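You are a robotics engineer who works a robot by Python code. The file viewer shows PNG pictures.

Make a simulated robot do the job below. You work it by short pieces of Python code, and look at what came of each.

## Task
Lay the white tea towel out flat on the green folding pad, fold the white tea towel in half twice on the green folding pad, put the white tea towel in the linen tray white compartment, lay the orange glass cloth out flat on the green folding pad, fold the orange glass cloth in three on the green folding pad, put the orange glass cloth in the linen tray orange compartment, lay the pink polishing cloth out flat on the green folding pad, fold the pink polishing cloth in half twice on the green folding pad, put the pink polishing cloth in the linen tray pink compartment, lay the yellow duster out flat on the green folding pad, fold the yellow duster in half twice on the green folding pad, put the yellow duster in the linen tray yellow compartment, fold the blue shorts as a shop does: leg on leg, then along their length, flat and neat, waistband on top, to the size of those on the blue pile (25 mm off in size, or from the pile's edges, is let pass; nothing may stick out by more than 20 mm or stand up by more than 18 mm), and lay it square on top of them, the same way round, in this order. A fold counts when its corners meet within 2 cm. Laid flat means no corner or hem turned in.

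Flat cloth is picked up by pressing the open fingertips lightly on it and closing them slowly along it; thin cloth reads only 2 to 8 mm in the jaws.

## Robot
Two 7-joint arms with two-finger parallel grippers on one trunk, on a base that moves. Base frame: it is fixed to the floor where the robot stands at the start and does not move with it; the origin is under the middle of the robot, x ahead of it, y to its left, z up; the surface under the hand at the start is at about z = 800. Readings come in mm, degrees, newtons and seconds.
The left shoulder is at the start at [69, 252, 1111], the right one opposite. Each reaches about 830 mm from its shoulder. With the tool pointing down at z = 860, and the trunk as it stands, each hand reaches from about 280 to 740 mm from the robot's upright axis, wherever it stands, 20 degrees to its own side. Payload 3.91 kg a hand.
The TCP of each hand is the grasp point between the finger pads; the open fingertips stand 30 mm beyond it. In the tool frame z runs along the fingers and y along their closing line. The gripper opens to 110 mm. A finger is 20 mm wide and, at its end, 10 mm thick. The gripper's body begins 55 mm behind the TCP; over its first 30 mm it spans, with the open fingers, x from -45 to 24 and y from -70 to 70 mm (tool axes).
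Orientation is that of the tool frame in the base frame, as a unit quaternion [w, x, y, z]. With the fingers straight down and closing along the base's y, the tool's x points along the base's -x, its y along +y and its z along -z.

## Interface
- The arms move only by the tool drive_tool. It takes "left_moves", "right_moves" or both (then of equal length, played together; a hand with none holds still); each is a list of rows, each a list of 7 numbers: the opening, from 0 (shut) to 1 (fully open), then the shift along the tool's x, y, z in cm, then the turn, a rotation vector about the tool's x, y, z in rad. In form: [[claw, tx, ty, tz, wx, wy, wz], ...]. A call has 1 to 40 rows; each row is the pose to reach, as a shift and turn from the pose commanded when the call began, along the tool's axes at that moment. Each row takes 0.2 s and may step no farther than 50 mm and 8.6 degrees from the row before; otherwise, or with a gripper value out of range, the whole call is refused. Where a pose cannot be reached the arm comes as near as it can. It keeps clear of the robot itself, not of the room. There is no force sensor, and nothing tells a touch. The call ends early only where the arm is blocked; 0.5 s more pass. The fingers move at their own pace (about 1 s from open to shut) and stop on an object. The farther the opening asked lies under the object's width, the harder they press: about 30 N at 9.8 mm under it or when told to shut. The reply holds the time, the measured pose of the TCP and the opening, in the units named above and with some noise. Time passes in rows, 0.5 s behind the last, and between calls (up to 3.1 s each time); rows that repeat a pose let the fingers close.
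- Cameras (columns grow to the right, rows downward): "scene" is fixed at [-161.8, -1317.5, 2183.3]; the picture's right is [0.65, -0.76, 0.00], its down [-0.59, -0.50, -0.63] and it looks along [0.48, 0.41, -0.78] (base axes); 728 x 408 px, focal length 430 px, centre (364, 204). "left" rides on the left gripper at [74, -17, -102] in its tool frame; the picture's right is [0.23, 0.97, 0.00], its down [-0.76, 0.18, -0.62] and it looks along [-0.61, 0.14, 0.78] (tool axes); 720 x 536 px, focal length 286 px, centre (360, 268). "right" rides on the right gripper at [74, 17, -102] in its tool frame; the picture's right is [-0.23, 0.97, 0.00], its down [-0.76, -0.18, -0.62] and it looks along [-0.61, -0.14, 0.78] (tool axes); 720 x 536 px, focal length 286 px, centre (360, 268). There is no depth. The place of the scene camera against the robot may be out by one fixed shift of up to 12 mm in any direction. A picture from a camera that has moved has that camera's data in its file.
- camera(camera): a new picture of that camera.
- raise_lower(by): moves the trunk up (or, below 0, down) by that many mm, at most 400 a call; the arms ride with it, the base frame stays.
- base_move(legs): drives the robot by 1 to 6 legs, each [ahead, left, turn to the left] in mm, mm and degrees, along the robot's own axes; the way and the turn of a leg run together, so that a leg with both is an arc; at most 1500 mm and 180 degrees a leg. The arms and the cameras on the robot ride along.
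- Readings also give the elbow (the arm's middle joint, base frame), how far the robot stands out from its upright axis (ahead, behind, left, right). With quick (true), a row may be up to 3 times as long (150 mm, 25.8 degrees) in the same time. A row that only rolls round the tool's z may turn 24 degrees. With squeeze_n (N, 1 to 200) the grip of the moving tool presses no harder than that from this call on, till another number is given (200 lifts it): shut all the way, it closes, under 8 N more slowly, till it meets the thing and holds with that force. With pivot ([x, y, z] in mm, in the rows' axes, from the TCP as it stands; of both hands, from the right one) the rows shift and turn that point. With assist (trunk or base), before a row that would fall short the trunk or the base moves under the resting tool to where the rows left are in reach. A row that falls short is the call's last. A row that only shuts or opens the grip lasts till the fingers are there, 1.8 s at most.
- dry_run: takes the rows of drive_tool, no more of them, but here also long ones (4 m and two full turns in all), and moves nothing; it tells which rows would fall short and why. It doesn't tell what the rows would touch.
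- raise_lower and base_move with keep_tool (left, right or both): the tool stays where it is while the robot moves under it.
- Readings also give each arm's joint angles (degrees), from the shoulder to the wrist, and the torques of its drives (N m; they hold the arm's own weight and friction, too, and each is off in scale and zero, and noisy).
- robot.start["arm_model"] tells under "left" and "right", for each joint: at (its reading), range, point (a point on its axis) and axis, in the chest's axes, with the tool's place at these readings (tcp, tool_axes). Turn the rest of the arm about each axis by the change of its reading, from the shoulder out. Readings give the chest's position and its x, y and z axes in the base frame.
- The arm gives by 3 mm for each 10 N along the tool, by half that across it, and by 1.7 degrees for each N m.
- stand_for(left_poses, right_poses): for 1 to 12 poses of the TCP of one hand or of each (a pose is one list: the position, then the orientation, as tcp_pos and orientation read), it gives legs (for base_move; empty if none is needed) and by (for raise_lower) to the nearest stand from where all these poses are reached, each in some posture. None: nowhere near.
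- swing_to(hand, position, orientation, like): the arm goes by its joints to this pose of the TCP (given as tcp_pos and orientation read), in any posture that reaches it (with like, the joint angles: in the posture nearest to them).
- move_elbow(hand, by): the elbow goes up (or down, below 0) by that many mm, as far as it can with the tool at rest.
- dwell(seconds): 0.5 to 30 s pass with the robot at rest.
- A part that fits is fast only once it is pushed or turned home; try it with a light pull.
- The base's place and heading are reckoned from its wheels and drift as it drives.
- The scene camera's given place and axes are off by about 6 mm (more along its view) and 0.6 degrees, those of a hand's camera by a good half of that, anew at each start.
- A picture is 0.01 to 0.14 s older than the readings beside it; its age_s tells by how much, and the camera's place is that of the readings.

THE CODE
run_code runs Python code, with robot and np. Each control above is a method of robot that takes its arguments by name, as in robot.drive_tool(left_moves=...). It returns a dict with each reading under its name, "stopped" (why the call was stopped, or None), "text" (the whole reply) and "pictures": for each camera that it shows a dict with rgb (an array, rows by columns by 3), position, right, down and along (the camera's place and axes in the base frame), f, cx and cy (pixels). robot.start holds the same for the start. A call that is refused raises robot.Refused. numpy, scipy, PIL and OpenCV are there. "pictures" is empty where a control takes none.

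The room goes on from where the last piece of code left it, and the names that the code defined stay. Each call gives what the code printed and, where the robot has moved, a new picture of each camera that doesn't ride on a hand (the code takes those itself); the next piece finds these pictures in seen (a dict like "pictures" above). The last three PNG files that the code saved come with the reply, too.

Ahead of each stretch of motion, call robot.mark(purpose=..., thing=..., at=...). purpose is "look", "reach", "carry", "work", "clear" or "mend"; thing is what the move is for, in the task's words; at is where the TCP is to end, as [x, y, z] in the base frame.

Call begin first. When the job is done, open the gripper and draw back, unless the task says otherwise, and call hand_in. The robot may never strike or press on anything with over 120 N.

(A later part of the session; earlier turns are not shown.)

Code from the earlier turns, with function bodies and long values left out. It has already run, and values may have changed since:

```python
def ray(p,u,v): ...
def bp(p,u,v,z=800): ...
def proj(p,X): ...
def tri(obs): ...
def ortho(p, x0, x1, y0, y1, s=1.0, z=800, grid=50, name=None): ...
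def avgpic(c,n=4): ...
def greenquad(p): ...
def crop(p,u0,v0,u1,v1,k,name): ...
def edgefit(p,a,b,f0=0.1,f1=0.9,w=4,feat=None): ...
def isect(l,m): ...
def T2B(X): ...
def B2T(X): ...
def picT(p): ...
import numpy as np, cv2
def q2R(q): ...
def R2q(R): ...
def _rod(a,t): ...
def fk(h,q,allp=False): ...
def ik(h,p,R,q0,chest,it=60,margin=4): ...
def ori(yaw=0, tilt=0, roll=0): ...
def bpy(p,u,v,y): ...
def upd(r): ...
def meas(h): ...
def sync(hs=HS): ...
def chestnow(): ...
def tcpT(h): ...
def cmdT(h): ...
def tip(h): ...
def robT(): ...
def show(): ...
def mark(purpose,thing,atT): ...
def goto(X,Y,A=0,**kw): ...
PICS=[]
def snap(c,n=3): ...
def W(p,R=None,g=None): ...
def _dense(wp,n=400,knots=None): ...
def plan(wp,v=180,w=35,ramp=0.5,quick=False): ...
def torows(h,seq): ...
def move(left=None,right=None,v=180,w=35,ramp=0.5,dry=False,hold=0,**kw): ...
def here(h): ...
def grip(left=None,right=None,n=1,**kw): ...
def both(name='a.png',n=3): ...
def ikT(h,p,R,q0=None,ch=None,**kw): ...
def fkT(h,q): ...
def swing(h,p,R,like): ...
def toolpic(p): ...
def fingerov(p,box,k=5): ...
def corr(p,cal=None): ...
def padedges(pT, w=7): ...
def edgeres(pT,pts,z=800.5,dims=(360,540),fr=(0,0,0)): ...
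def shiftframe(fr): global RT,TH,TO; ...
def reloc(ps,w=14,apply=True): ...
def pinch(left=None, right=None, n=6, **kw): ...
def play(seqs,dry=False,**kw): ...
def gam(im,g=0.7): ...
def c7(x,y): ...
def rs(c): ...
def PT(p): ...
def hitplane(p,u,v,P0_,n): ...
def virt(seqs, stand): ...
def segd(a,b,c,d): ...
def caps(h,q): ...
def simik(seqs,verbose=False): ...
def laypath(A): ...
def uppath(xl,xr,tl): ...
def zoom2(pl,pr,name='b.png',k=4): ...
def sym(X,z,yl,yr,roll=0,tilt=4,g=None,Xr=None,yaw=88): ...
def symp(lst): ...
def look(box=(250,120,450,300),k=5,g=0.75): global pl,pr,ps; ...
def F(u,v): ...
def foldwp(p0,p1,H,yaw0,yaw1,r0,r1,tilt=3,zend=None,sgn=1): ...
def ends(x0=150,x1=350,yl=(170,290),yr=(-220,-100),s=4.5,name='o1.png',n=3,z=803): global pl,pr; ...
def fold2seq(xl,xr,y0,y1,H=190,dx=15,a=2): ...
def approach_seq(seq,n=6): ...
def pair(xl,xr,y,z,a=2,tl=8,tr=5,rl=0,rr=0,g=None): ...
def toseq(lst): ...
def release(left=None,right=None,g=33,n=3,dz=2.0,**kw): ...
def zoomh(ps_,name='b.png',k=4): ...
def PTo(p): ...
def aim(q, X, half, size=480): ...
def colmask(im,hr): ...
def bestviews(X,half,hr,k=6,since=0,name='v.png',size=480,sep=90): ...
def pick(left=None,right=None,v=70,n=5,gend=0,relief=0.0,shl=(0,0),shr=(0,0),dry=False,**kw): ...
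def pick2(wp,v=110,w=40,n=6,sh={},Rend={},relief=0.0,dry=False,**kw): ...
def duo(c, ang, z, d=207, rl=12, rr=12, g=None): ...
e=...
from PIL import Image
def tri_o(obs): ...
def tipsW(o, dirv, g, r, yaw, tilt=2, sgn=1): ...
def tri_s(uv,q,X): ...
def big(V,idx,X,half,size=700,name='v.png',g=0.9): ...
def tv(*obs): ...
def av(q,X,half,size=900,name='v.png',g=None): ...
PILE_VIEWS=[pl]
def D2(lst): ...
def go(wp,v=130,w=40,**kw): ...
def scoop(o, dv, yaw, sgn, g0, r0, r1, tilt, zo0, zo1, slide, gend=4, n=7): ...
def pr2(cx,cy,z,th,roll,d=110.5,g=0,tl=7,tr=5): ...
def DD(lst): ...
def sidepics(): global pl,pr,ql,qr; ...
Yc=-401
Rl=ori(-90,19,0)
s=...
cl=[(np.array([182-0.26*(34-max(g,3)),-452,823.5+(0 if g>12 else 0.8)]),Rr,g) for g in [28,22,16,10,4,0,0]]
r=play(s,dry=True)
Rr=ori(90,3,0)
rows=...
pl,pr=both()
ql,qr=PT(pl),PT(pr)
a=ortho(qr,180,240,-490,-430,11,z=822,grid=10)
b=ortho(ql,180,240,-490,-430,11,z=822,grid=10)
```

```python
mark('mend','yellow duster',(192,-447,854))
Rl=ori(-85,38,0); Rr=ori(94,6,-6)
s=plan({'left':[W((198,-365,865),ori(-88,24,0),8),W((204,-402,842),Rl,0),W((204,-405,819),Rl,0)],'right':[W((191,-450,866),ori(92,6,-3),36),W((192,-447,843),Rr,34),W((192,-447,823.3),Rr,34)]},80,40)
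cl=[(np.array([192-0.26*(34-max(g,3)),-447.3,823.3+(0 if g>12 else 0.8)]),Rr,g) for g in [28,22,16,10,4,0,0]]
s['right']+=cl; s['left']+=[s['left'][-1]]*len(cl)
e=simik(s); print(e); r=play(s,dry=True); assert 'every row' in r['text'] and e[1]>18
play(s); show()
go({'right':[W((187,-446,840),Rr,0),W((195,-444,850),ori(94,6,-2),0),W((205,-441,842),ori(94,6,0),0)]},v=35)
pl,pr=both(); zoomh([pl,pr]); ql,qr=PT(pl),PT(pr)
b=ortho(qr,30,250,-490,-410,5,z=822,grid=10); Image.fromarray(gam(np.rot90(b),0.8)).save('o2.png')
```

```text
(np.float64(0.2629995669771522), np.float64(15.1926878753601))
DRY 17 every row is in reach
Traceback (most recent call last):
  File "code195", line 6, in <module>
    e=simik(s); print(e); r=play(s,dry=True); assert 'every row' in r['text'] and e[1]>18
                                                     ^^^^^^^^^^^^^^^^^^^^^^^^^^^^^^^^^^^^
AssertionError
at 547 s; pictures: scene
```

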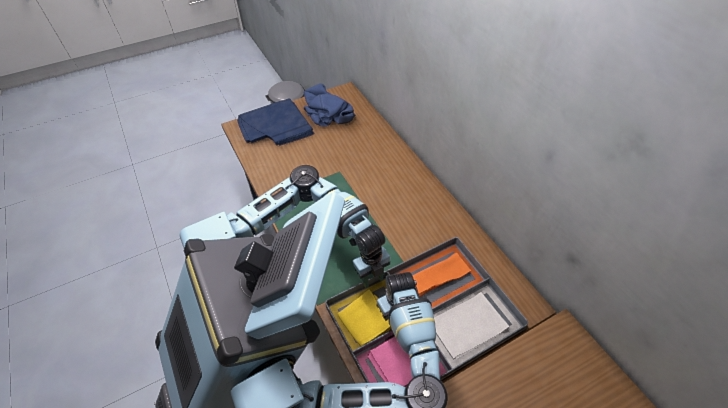

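```python
Rl=ori(-85,31,0); Rr=ori(94,9,-6)
s=plan({'left':[W((197,-358,865),ori(-88,22,0),8),W((201,-391,842),Rl,0),W((201,-394,818),Rl,0)],'right':[W((191,-451,866),ori(92,8,-3),36),W((192,-448,843),Rr,34),W((192,-448,823.6),Rr,34)]},80,40)
cl=[(np.array([192-0.26*(34-max(g,3)),-448.3,823.6+(0 if g>12 else 0.8)]),Rr,g) for g in [28,22,16,10,4,0,0]]
s['right']+=cl; s['left']+=[s['left'][-1]]*len(cl)
e=simik(s); print(e); r=play(s,dry=True); assert 'every row' in r['text'] and e[1]>19
play(s); show()
go({'right':[W((187,-448,840),Rr,0),W((195,-447,850),ori(94,10,-2),0),W((205,-445,842),ori(94,11,0),0)]},v=35)
pl,pr=both(); zoomh([pl,pr]); ql,qr=PT(pl),PT(pr)
b=ortho(qr,30,250,-490,-410,5,z=822,grid=10); Image.fromarray(gam(np.rot90(b),0.8)).save('o2.png')
```

```text
(np.float64(0.28217276502254723), np.float64(25.885552284100363))
DRY 17 every row is in reach
left tip [ 201.2 -395.1  819.3] err [ 0.3 -1.   1.3] ang 0.2 gap 0.0 q [107  24 -92 101  82 -55  -8]
right tip [ 184.  -447.9  824.9] err [0.1 0.4 0.5] ang 0.2 gap 5.5 q [117  36 -99 114  81 -71 -14]
robot [-2.772e+02 -3.475e+02 -3.000e-01] chest 1115.4 t 555.8 stopped None
sim [ 0.2 25.1]
DRY 9 every row is in reach
left tip [ 201.3 -395.   819. ] err [ 0.2 -0.9  1. ] ang 0.2 gap 0.0 q [107  24 -92 101  82 -55  -8]
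right tip [ 205.3 -445.   841. ] err [ 0.3 -0.1 -1. ] ang 0.2 gap 2.6 q [117  34 -96 105  91 -74 -24]
robot [-2.772e+02 -3.475e+02 -3.000e-01] chest 1115.4 t 557.8 stopped None
at 558 s; pictures: scene, a.png, b.png, o2.png
```

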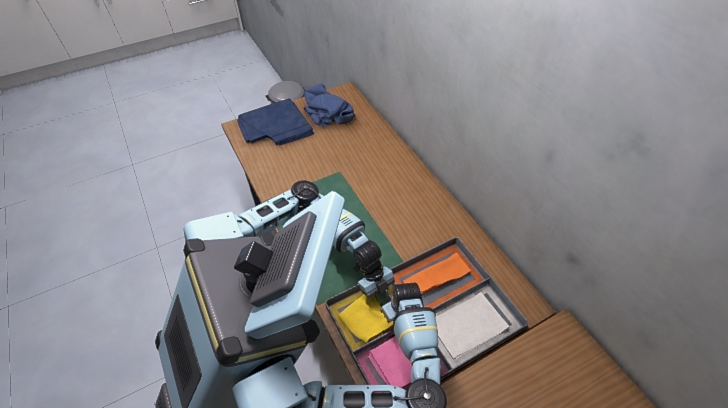

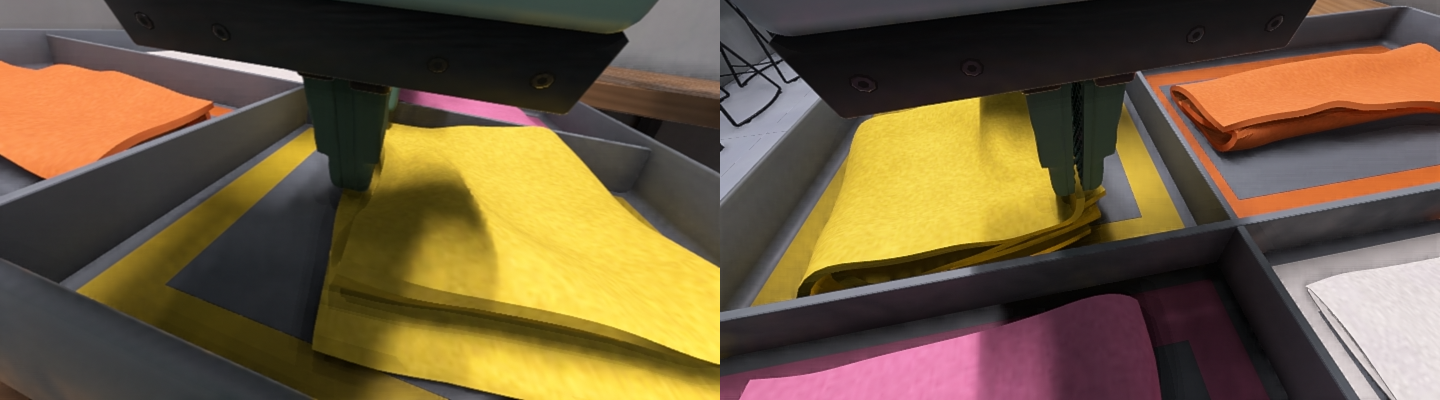

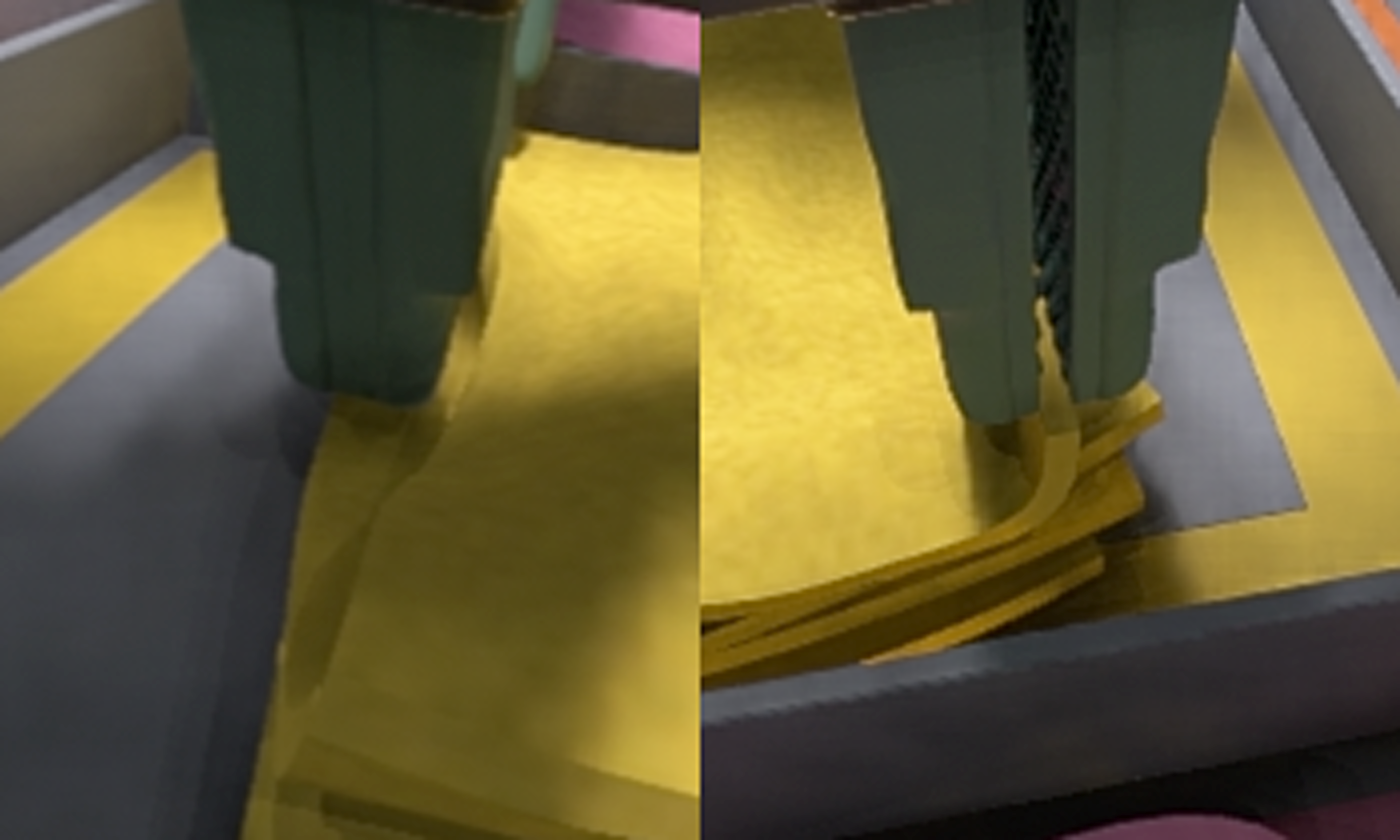

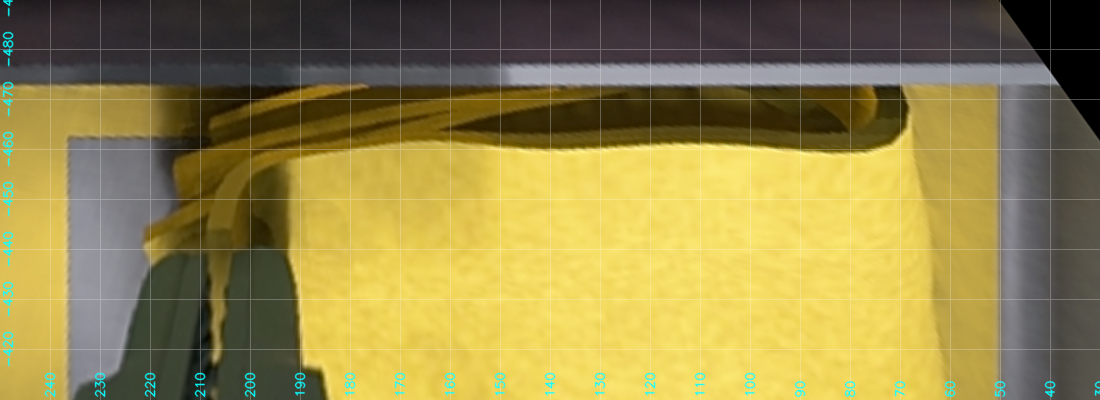

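```python
show()
pl,pr=both()
zoomh([pl,pr])
```

```text
left tip [ 201.3 -395.   819. ] err [ 0.2 -0.9  1. ] ang 0.2 gap 0.0 q [107  24 -92 101  82 -55  -8]
right tip [ 205.3 -445.   841. ] err [ 0.3 -0.1 -1. ] ang 0.2 gap 2.6 q [117  34 -96 105  91 -74 -24]
robot [-2.772e+02 -3.475e+02 -3.000e-01] chest 1115.4 t 557.8 stopped None
at 558 s; pictures: a.png, b.png
```

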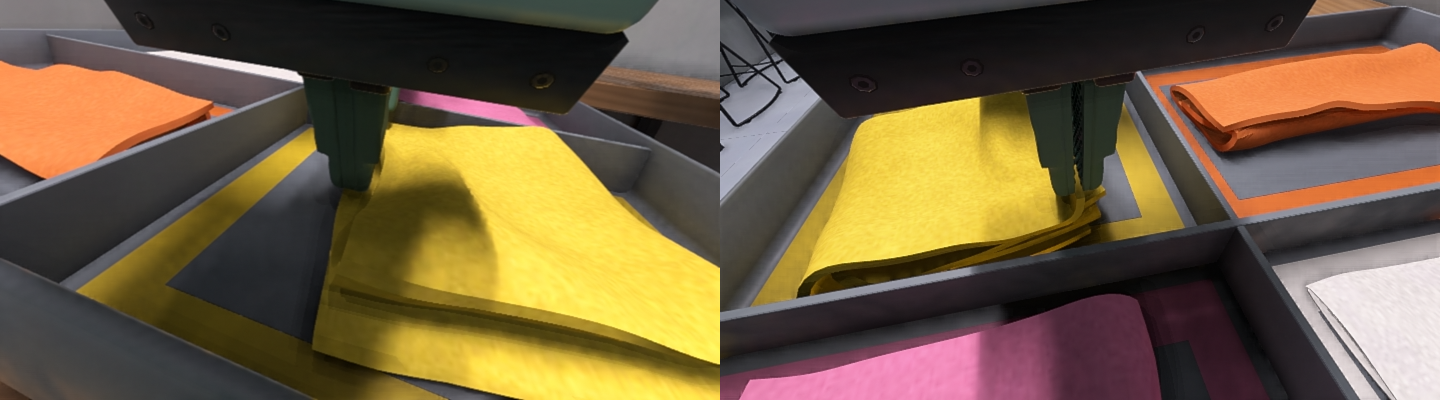

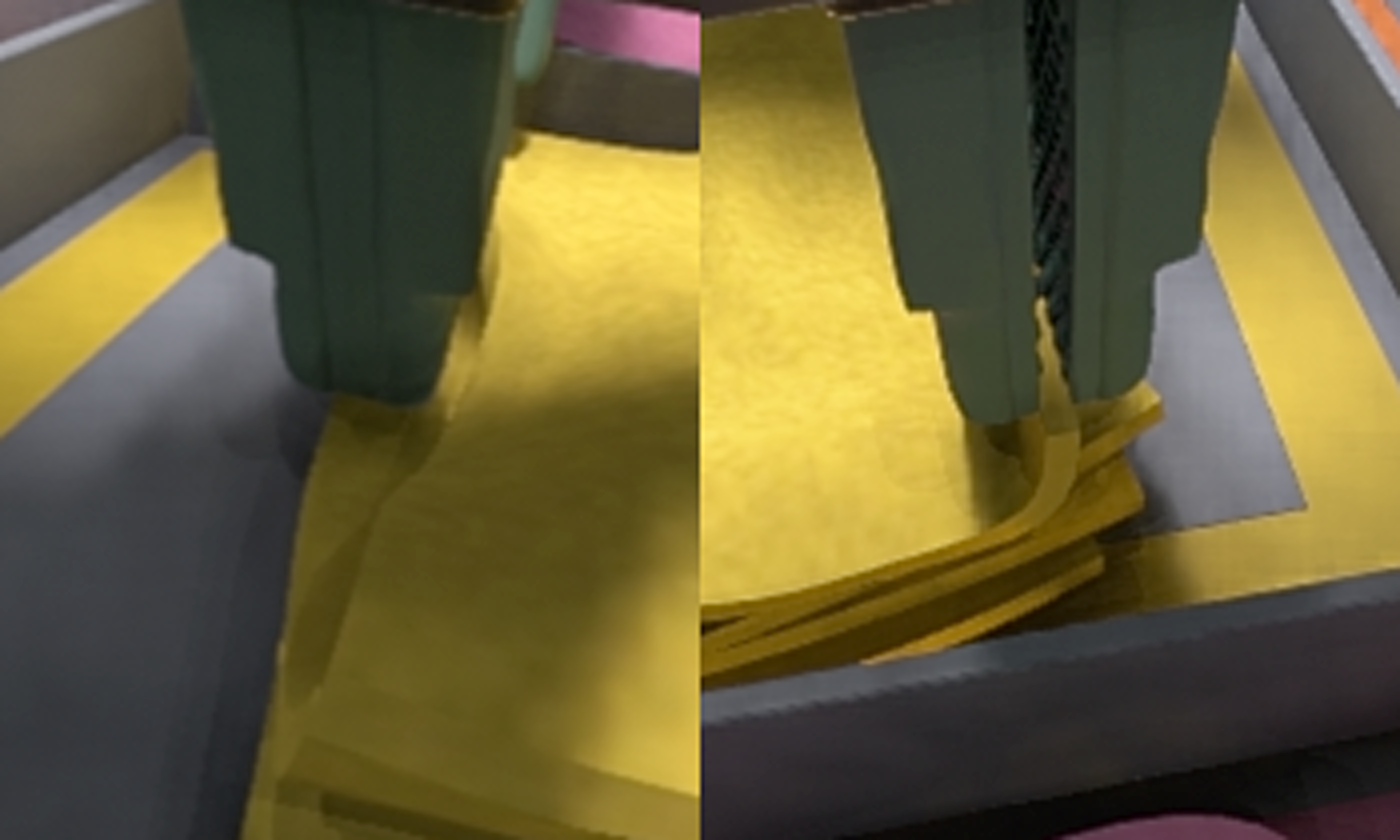

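```python
mark('clear','yellow duster',(190,-458,895))
RL=ori(-85,31,0); RR=ori(94,11,0)
pL=np.array(here('left')[0]) if isinstance(here('left'),(tuple,list)) else None
print(here('left')); print(here('right'))
```

```text
(array([ 201., -394.,  818.]), array([[-0.07470705,  0.9961947 ,  0.04488853],
       [ 0.85390552,  0.08715574, -0.5130782 ],
       [-0.51503807,  0.        , -0.8571673 ]]))
(array([ 205., -445.,  842.]), array([[ 6.84748508e-02, -9.97564050e-01, -1.33101627e-02],
       [-9.79235989e-01, -6.97564737e-02,  1.90344194e-01],
       [-1.90808995e-01, -2.77555756e-17, -9.81627183e-01]]))
at 558 s; pictures: none, as the robot has not moved
```

```python
pL=here('left')[0]
go({'left':[W(pL,RL,0),W(pL,RL,0),W(pL,RL,0),W(pL,RL,0),W((199,-375,848),RL,0),W((190,-325,895),ori(-90,7,0),0)],
    'right':[W((204.5,-444,835),RR,0),W((210,-444,834),RR,16),W((215,-445,835),RR,28),W((217,-446,840),RR,36),W((215,-449,860),RR,38),W((190,-458,895),ori(90,5,0),38)]},v=70,w=40)
pl,pr=both()
zoomh([pl,pr])
```

```text
sim [ 0.3 24.2]
DRY 12 every row is in reach
left tip [ 191.6 -325.9  896.1] err [ 1.6 -0.8  1.1] ang 0.2 gap 0.0 q [123  22 -92 102  94 -81 -10]
right tip [ 190.  -459.1  893.9] err [-0.  -1.1 -1.1] ang 0.2 gap 37.2 q [125  35 -95 109  95 -82 -16]
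robot [-2.772e+02 -3.475e+02 -3.000e-01] chest 1115.0 t 560.5 stopped None
at 561 s; pictures: scene, a.png, b.png
```

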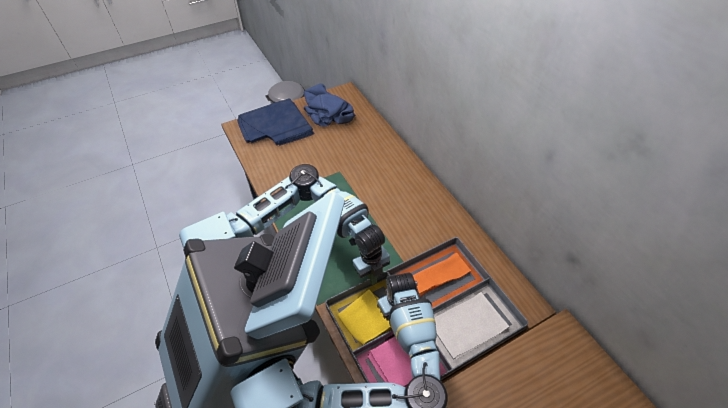

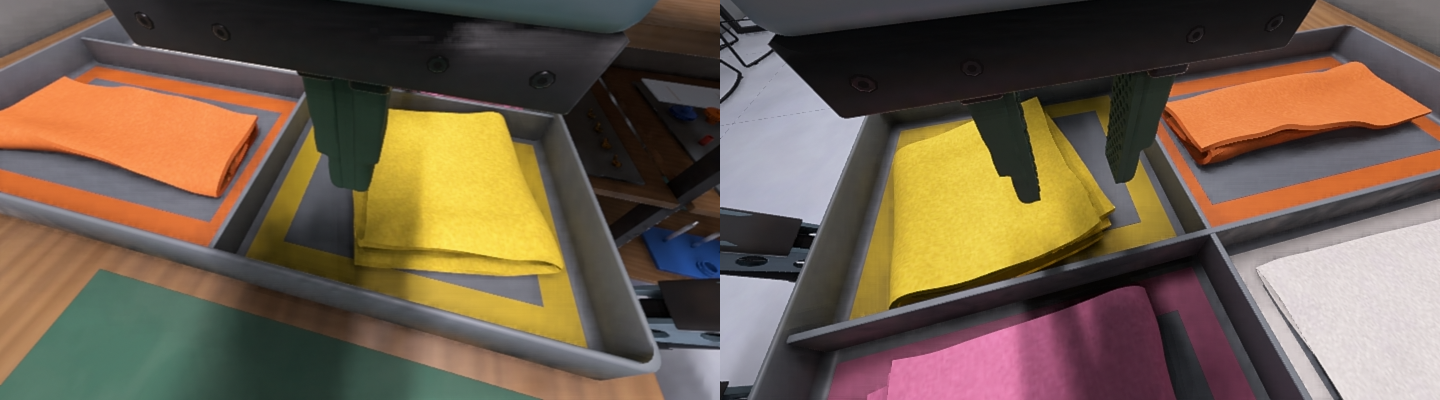

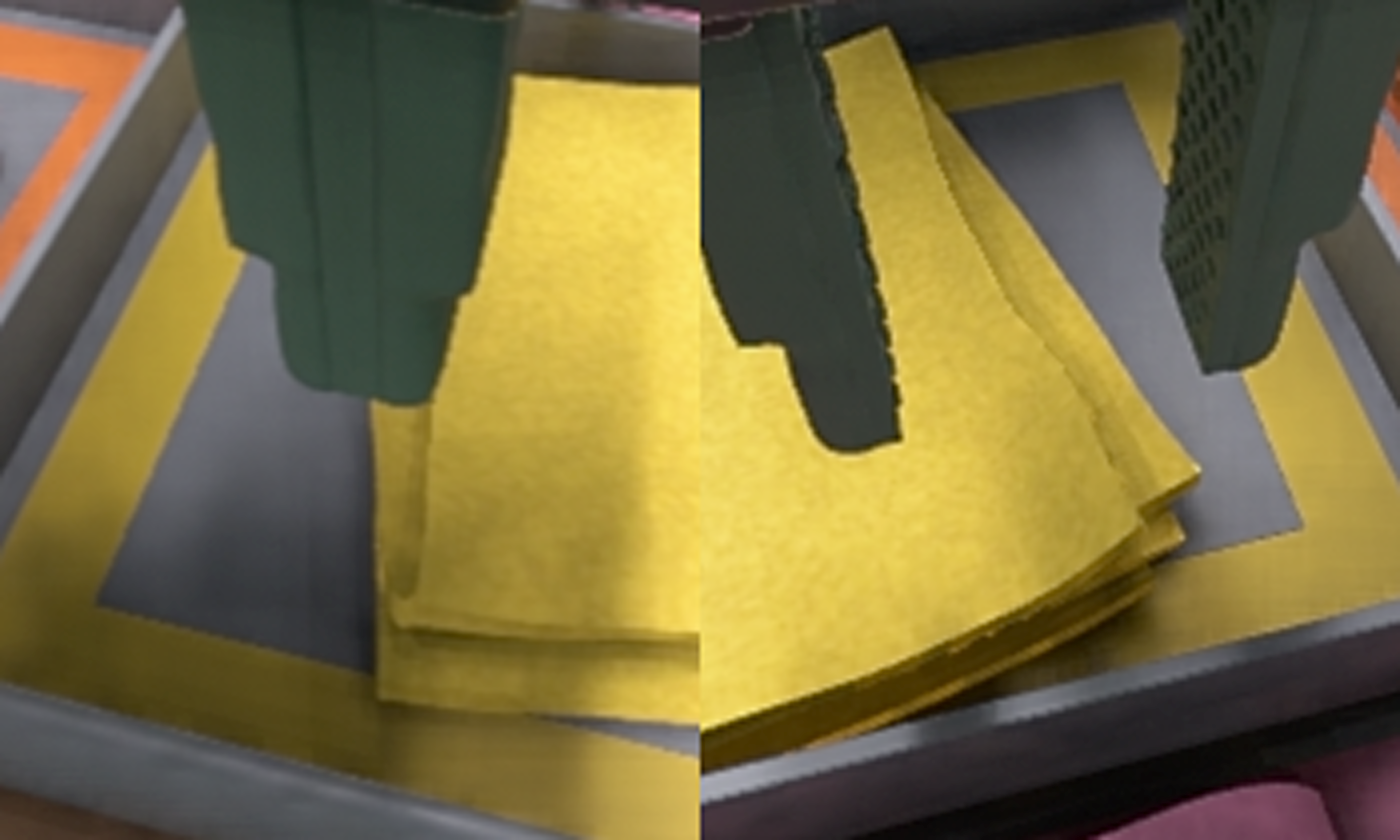

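```python
from PIL import Image
import inspect
qr=PT(pr); ql=PT(pl)
a=ortho(qr,170,250,-490,-410,8,z=828,grid=10,name='a.png')
print(len(PICS))
```

```text
337
at 561 s; pictures: a.png
```

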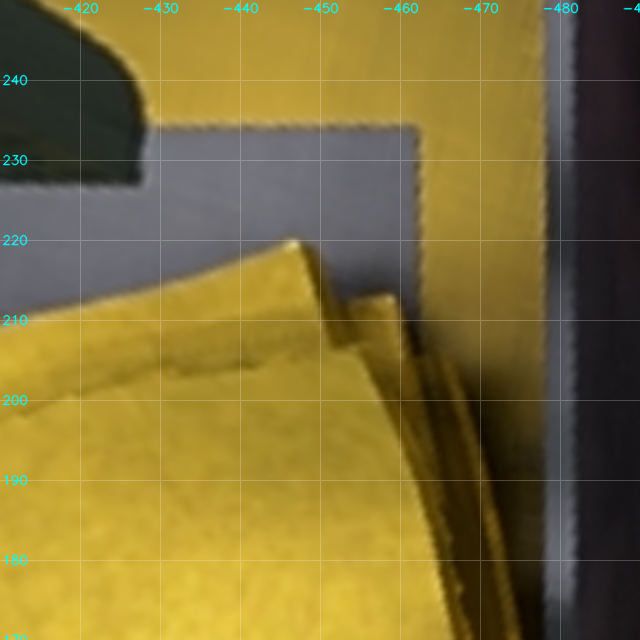

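```python
print(qr['position'] if isinstance(qr,dict) else qr, type(PILE_VIEWS), len(PILE_VIEWS))
v=PILE_VIEWS[0]
print(type(v), v.keys() if isinstance(v,dict) else v)
Image.fromarray(gam(v['rgb'],0.6) if True else v['rgb']).resize((1440,1072),Image.BICUBIC).save('a.png')
s=snap('scene',5)
im=Image.fromarray(gam(s['rgb'],0.6)).crop((215,70,375,165)).resize((1440,855),Image.BICUBIC); im.save('b.png')
print(v['position'])
```

```text
[ 175.11218326 -544.84901222 1019.90420416] <class 'list'> 1
<class 'dict'> dict_keys(['position', 'right', 'down', 'along', 'f', 'cx', 'cy', 'age_s', 'rgb', 'cam', 't', 'rob', 'TO', 'TH', 'tool', 'gap'])
[ 724.3   19.7 1094.7]
at 561 s; pictures: a.png, b.png
```

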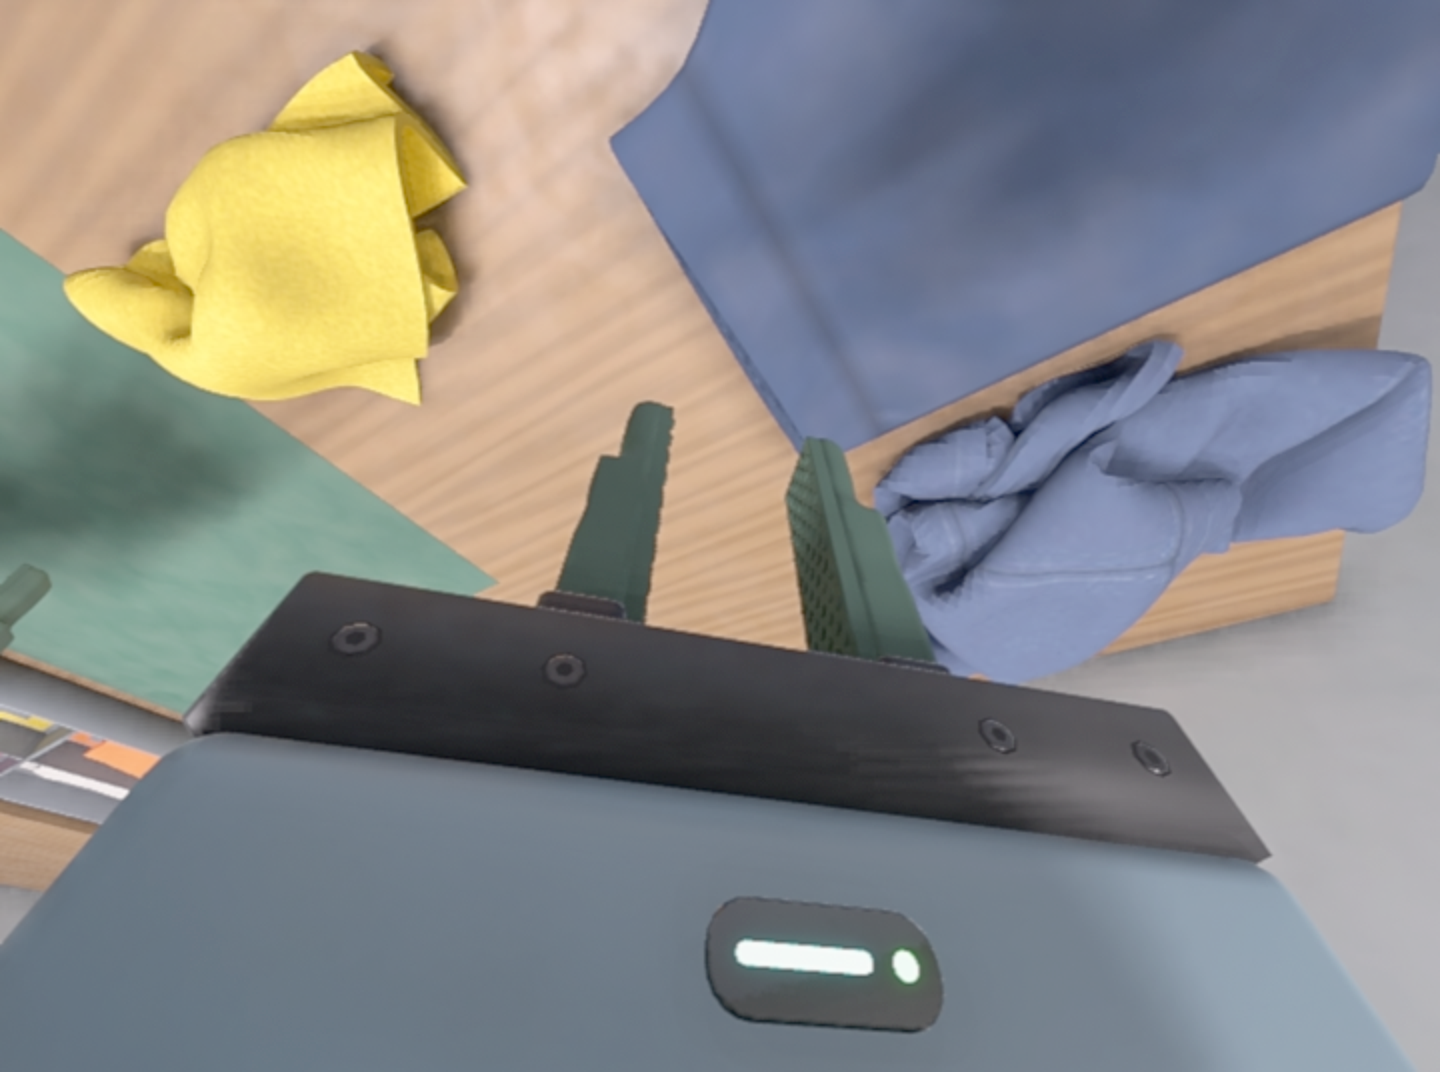

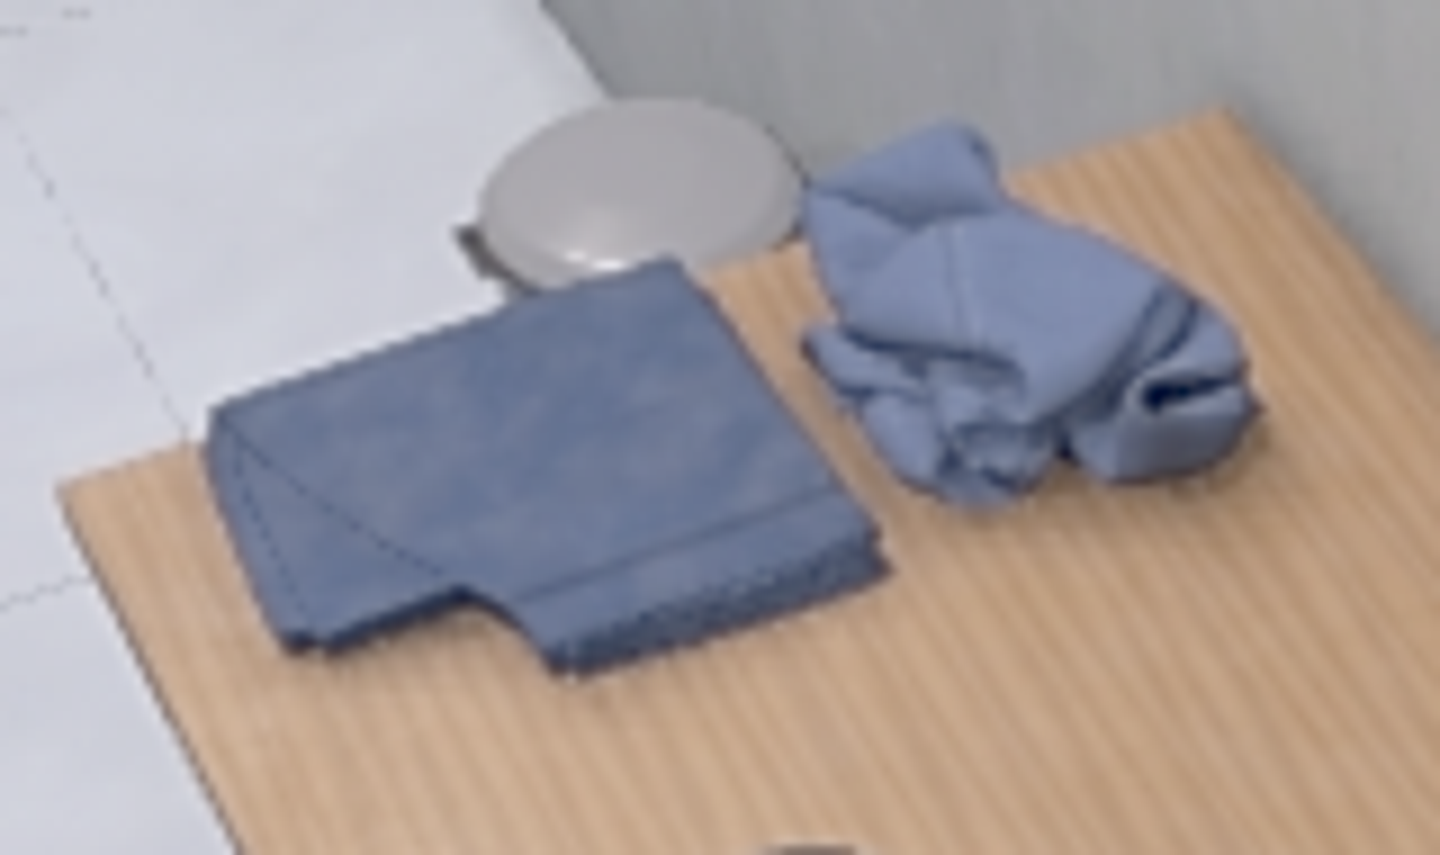

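```python
s=snap('scene',9)
qs=PT(s)
print(qs['position'])
s2=dict(qs); s2['rgb']=gam(s['rgb'],0.6)
a=ortho(s2,0,720,480,920,1.6,z=825,grid=50,name='a.png')
q=PTo(PILE_VIEWS[0]); q2=dict(q); q2['rgb']=gam(q['rgb'],0.6)
print(q['position'])
a=ortho(q2,0,720,480,920,1.6,z=825,grid=50,name='b.png')
```

```text
[-189.39060524 -941.9013014  2199.91443945]
[ 152.59593995  639.85412546 1095.14319838]
at 561 s; pictures: a.png, b.png
```

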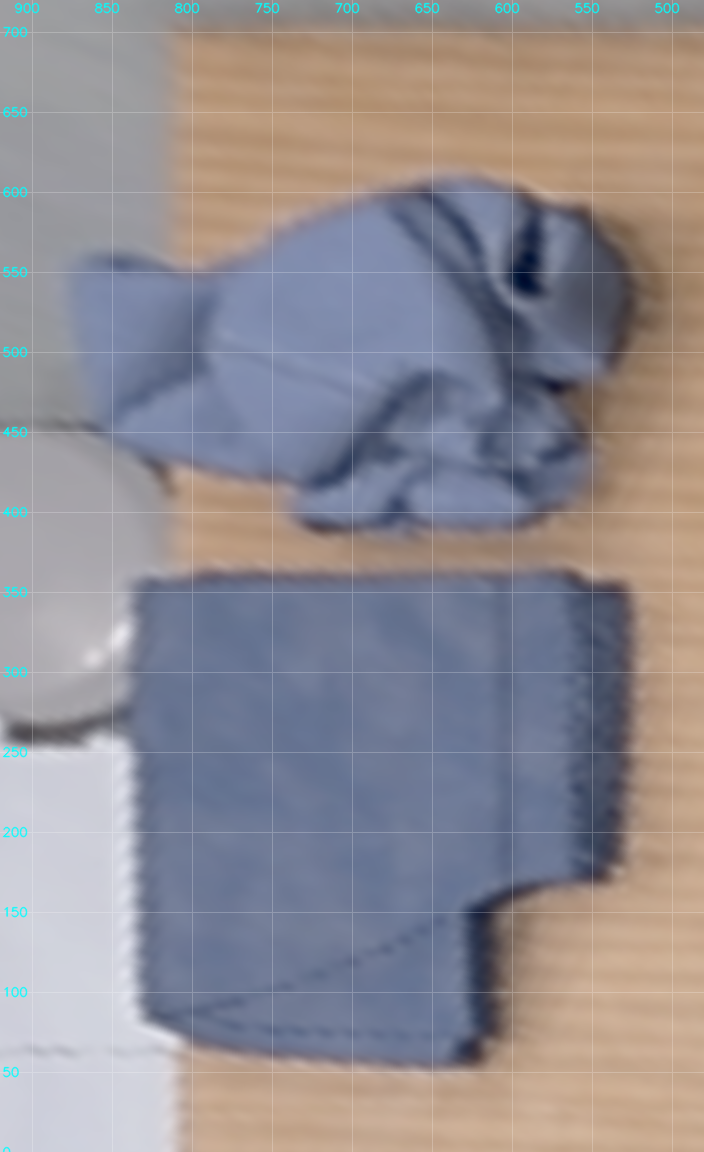

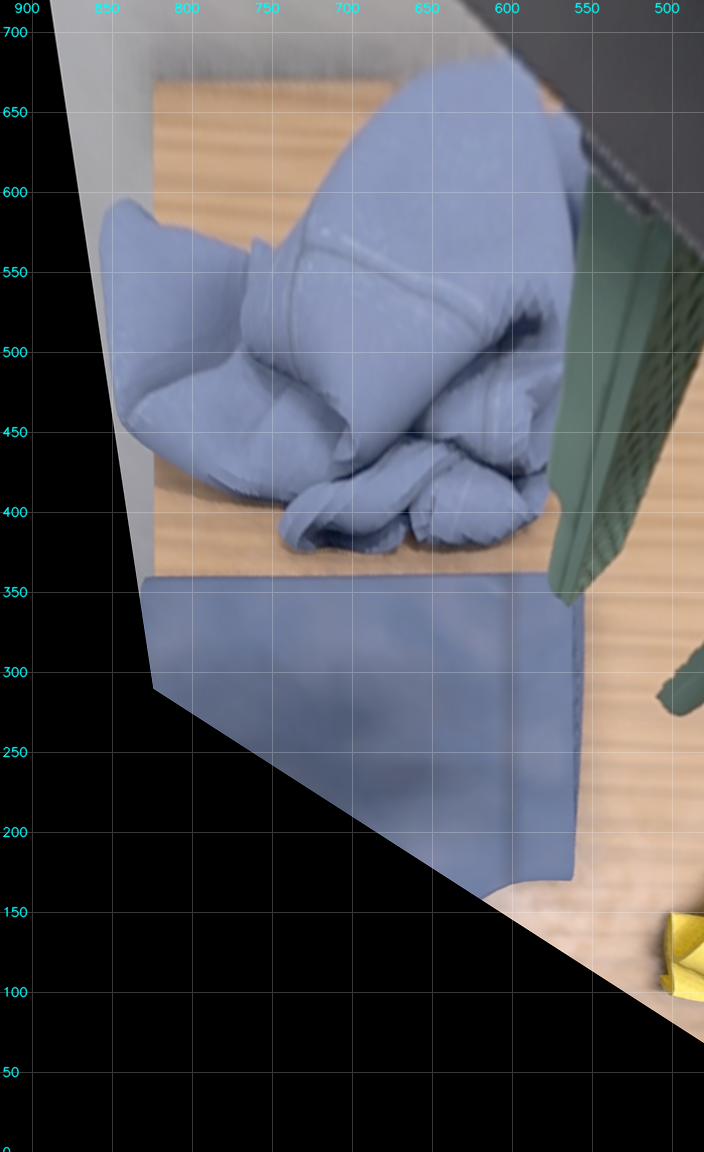

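```python
sync(['left','right'])
mark('reach','blue shorts',(230,-200,1010))
qr_old=qr
go({'left':[W((200,-290,950),ori(-70,7,0),20),W((230,-200,1010),ori(-30,8,0),40)],
    'right':[W((200,-465,950),ori(75,5,0),38),W((230,-470,1010),ori(40,8,0),40)]},v=160,w=50)
pl,pr=both()
qr=PT(pr); ql=PT(pl)
print(qr['position'],ql['position'])
a=ortho(qr,170,250,-490,-410,8,z=828,grid=10)
b=ortho(ql,170,250,-490,-410,8,z=828,grid=10)
Image.fromarray(np.hstack([a,b])).save('b.png')
```

```text
sim [ 0.3 62.3]
DRY 9 every row is in reach
Traceback (most recent call last):
  File "code203", line 4, in <module>
    go({'left':[W((200,-290,950),ori(-70,7,0),20),W((230,-200,1010),ori(-30,8,0),40)],
    ~~^^^^^^^^^^^^^^^^^^^^^^^^^^^^^^^^^^^^^^^^^^^^^^^^^^^^^^^^^^^^^^^^^^^^^^^^^^^^^^^^
  File "code162", line 6, in go
    r=play(s,**kw); show(); return r
  File "code19", line 7, in play
    with contextlib.redirect_stdout(b): r=_play(seqs,dry,**kw)
                                          ~~~~~^^^^^^^^^^^^^^^
Refused: row 4 steps farther than a row can; nothing moved
at 561 s; pictures: scene
```

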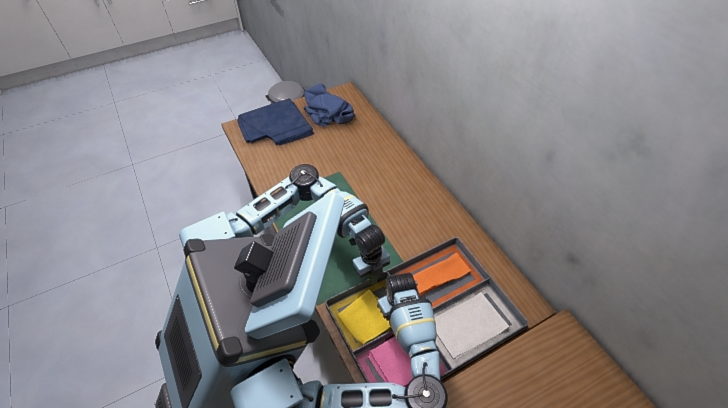

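```python
go({'left':[W((200,-290,950),ori(-70,7,0),20),W((230,-200,1010),ori(-30,8,0),40)],
    'right':[W((200,-465,950),ori(75,5,0),38),W((230,-470,1010),ori(40,8,0),40)]},v=160,w=38)
pl,pr=both()
qr=PT(pr); ql=PT(pl)
print(qr['position'],ql['position'])
a=ortho(qr,170,250,-490,-410,8,z=828,grid=10)
b=ortho(ql,170,250,-490,-410,8,z=828,grid=10)
Image.fromarray(np.hstack([a,b])).save('b.png')
```

```text
sim [ 0.3 61.7]
DRY 11 every row is in reach
left tip [ 230.6 -201.  1009.3] err [ 0.7 -1.1 -0.7] ang 0.1 gap 40.5 q [135  38 -90 105 100 -90  38]
right tip [ 228.8 -468.7 1010.3] err [-1.1  1.5  0.3] ang 0.4 gap 39.5 q [137  34 -92 102 102 -88  28]
robot [-2.772e+02 -3.475e+02 -3.000e-01] chest 1117.2 t 563.2 stopped None
[ 150.83410813 -515.74446675 1131.87773813] [ 138.49676603 -170.30464262 1130.93363748]
at 563 s; pictures: scene, a.png, b.png
```

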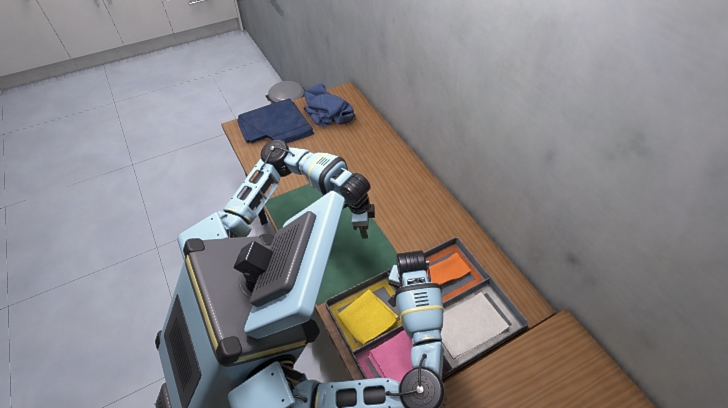

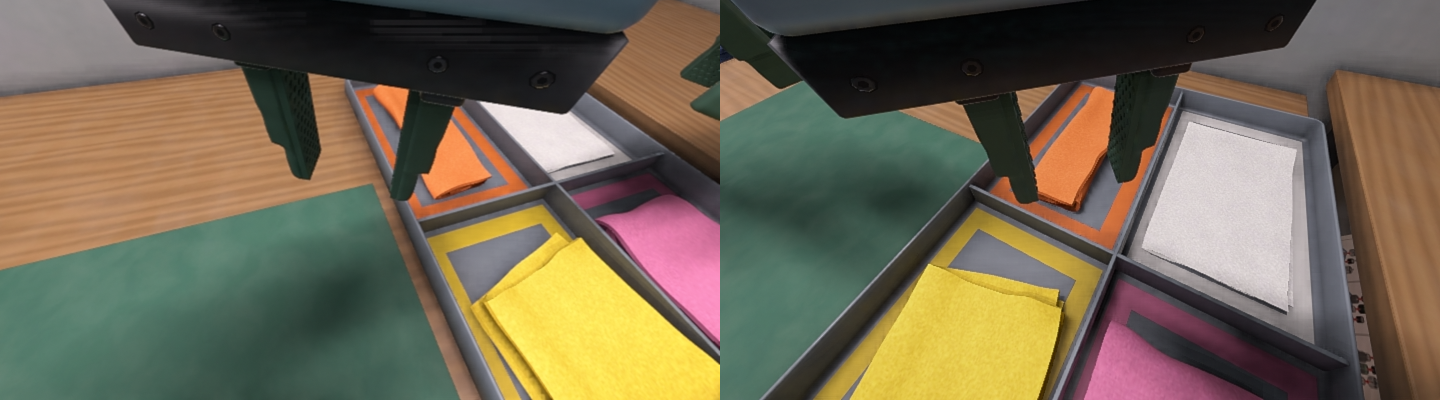

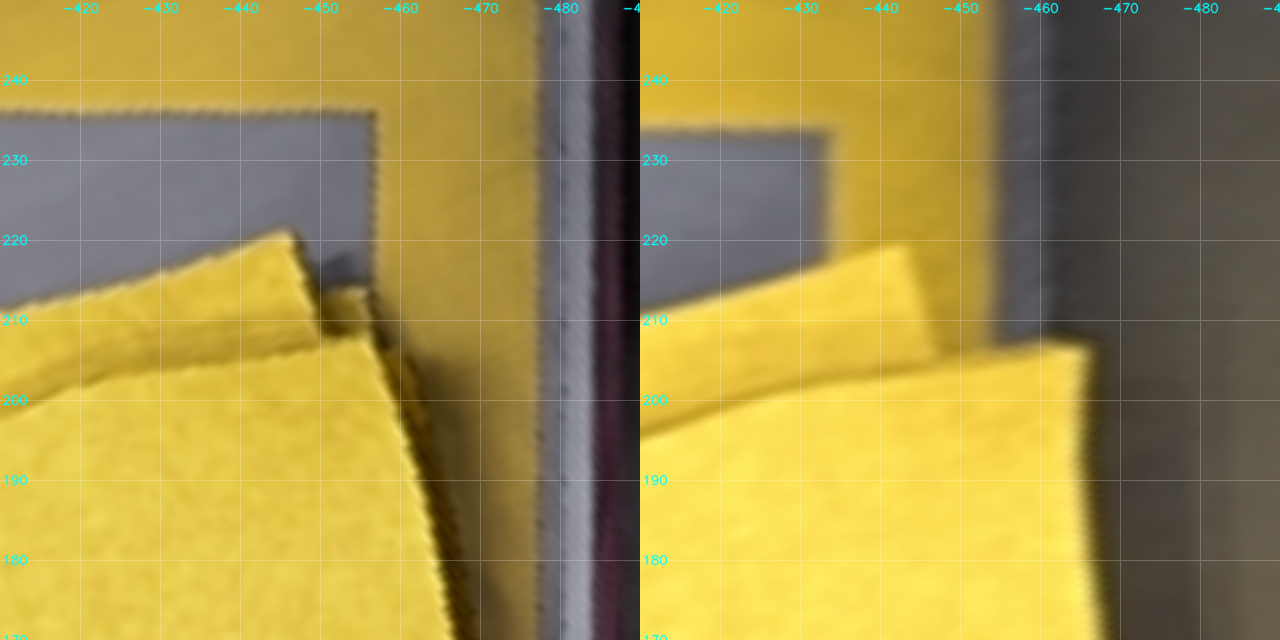

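```python
print('top',tri_o([(qr,(208.2,-456.5,828)),(ql,(206.5,-466,828)),(qr_old,(207,-454.7,828))]))
print('iu',tri_o([(qr,(221,-446.3,828)),(ql,(219.5,-443.3,828)),(qr_old,(220,-447,828))]))
print('il',tri_o([(qr,(214,-455.6,828)),(qr_old,(213,-459,828))]))
a=av(qr,(210,-452,825),30,640,'v.png'); b=av(ql,(210,-452,825),30,640,'v.png'); 
V=bestviews((210,-452,825),35,(0,90,0,0),k=6,since=len(PICS)-8,sep=20) if False else None
a=ortho(qr,30,260,-500,-290,4,z=826,grid=20,name='a.png')
```

```text
top (array([ 205.6987123 , -458.29206245,  836.01163964]), [array([ 0.3, -1.2]), array([0.7, 0.9]), array([0. , 0.2])])
iu (array([ 220.79950271, -445.72408716,  825.4704908 ]), [array([ 0.4, -0.8]), array([0.3, 0.5]), array([-0.3,  0. ])])
il (array([ 216.14737064, -453.07268372,  814.96520924]), [array([ 0.2, -0.6]), array([-0.7,  0.3])])
at 563 s; pictures: v.png, a.png
```

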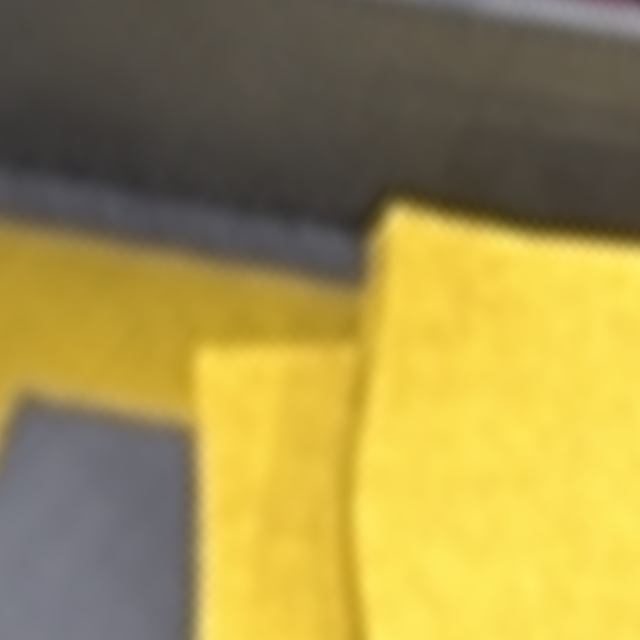

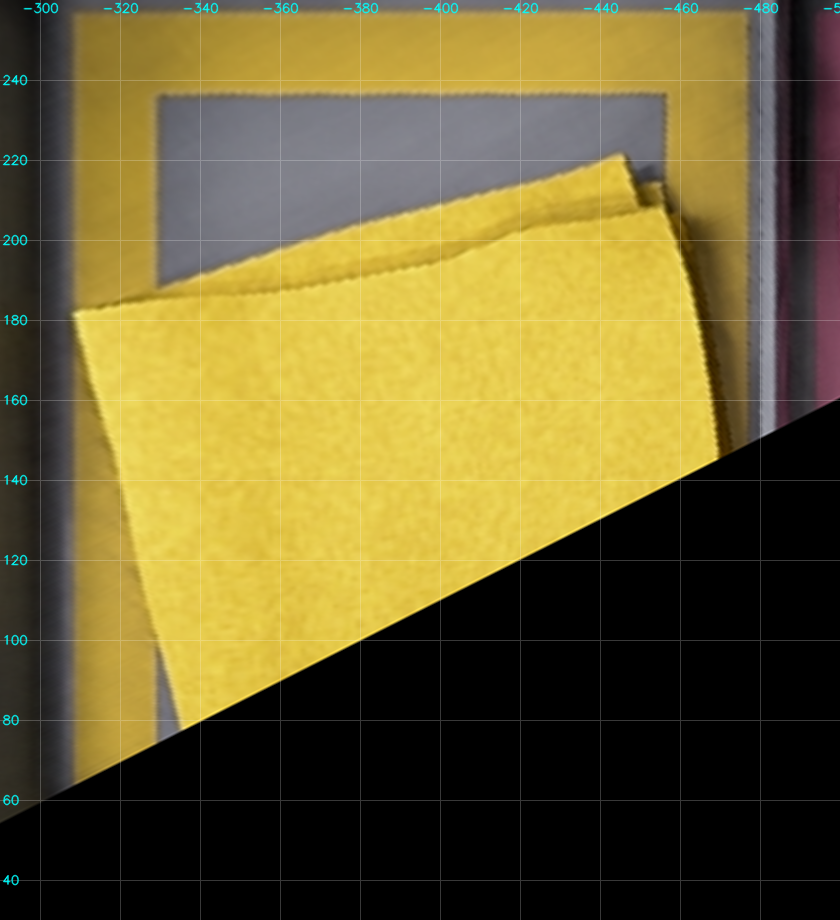

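```python
mark('mend','yellow duster',(216,-431,816))
RL=ori(-80,14,0); RR=ori(103,14,0)
go({'left':[W((175,-320,900),ori(-75,12,0),0),W((160,-350,850),RL,0),W((160,-352,838),RL,0)],
    'right':[W((220,-440,900),ori(95,12,0),0),W((217,-431,850),RR,0),W((217,-431,838),RR,0)]},v=150,w=38)
pl,pr=both()
zoomh([pl,pr])
```

```text
sim [ 0.1 52.2]
DRY 13 every row is in reach
left tip [ 159.7 -352.4  835.8] err [-0.3 -0.7 -2.1] ang 0.4 gap 0.0 q [116  22 -96 110  83 -71   8]
right tip [ 217.4 -428.4  838.4] err [0.5 2.6 0.4] ang 0.1 gap 0.0 q [116  32 -94 100  94 -73 -37]
robot [-2.772e+02 -3.475e+02 -3.000e-01] chest 1115.9 t 566.1 stopped None
at 566 s; pictures: scene, a.png, b.png
```

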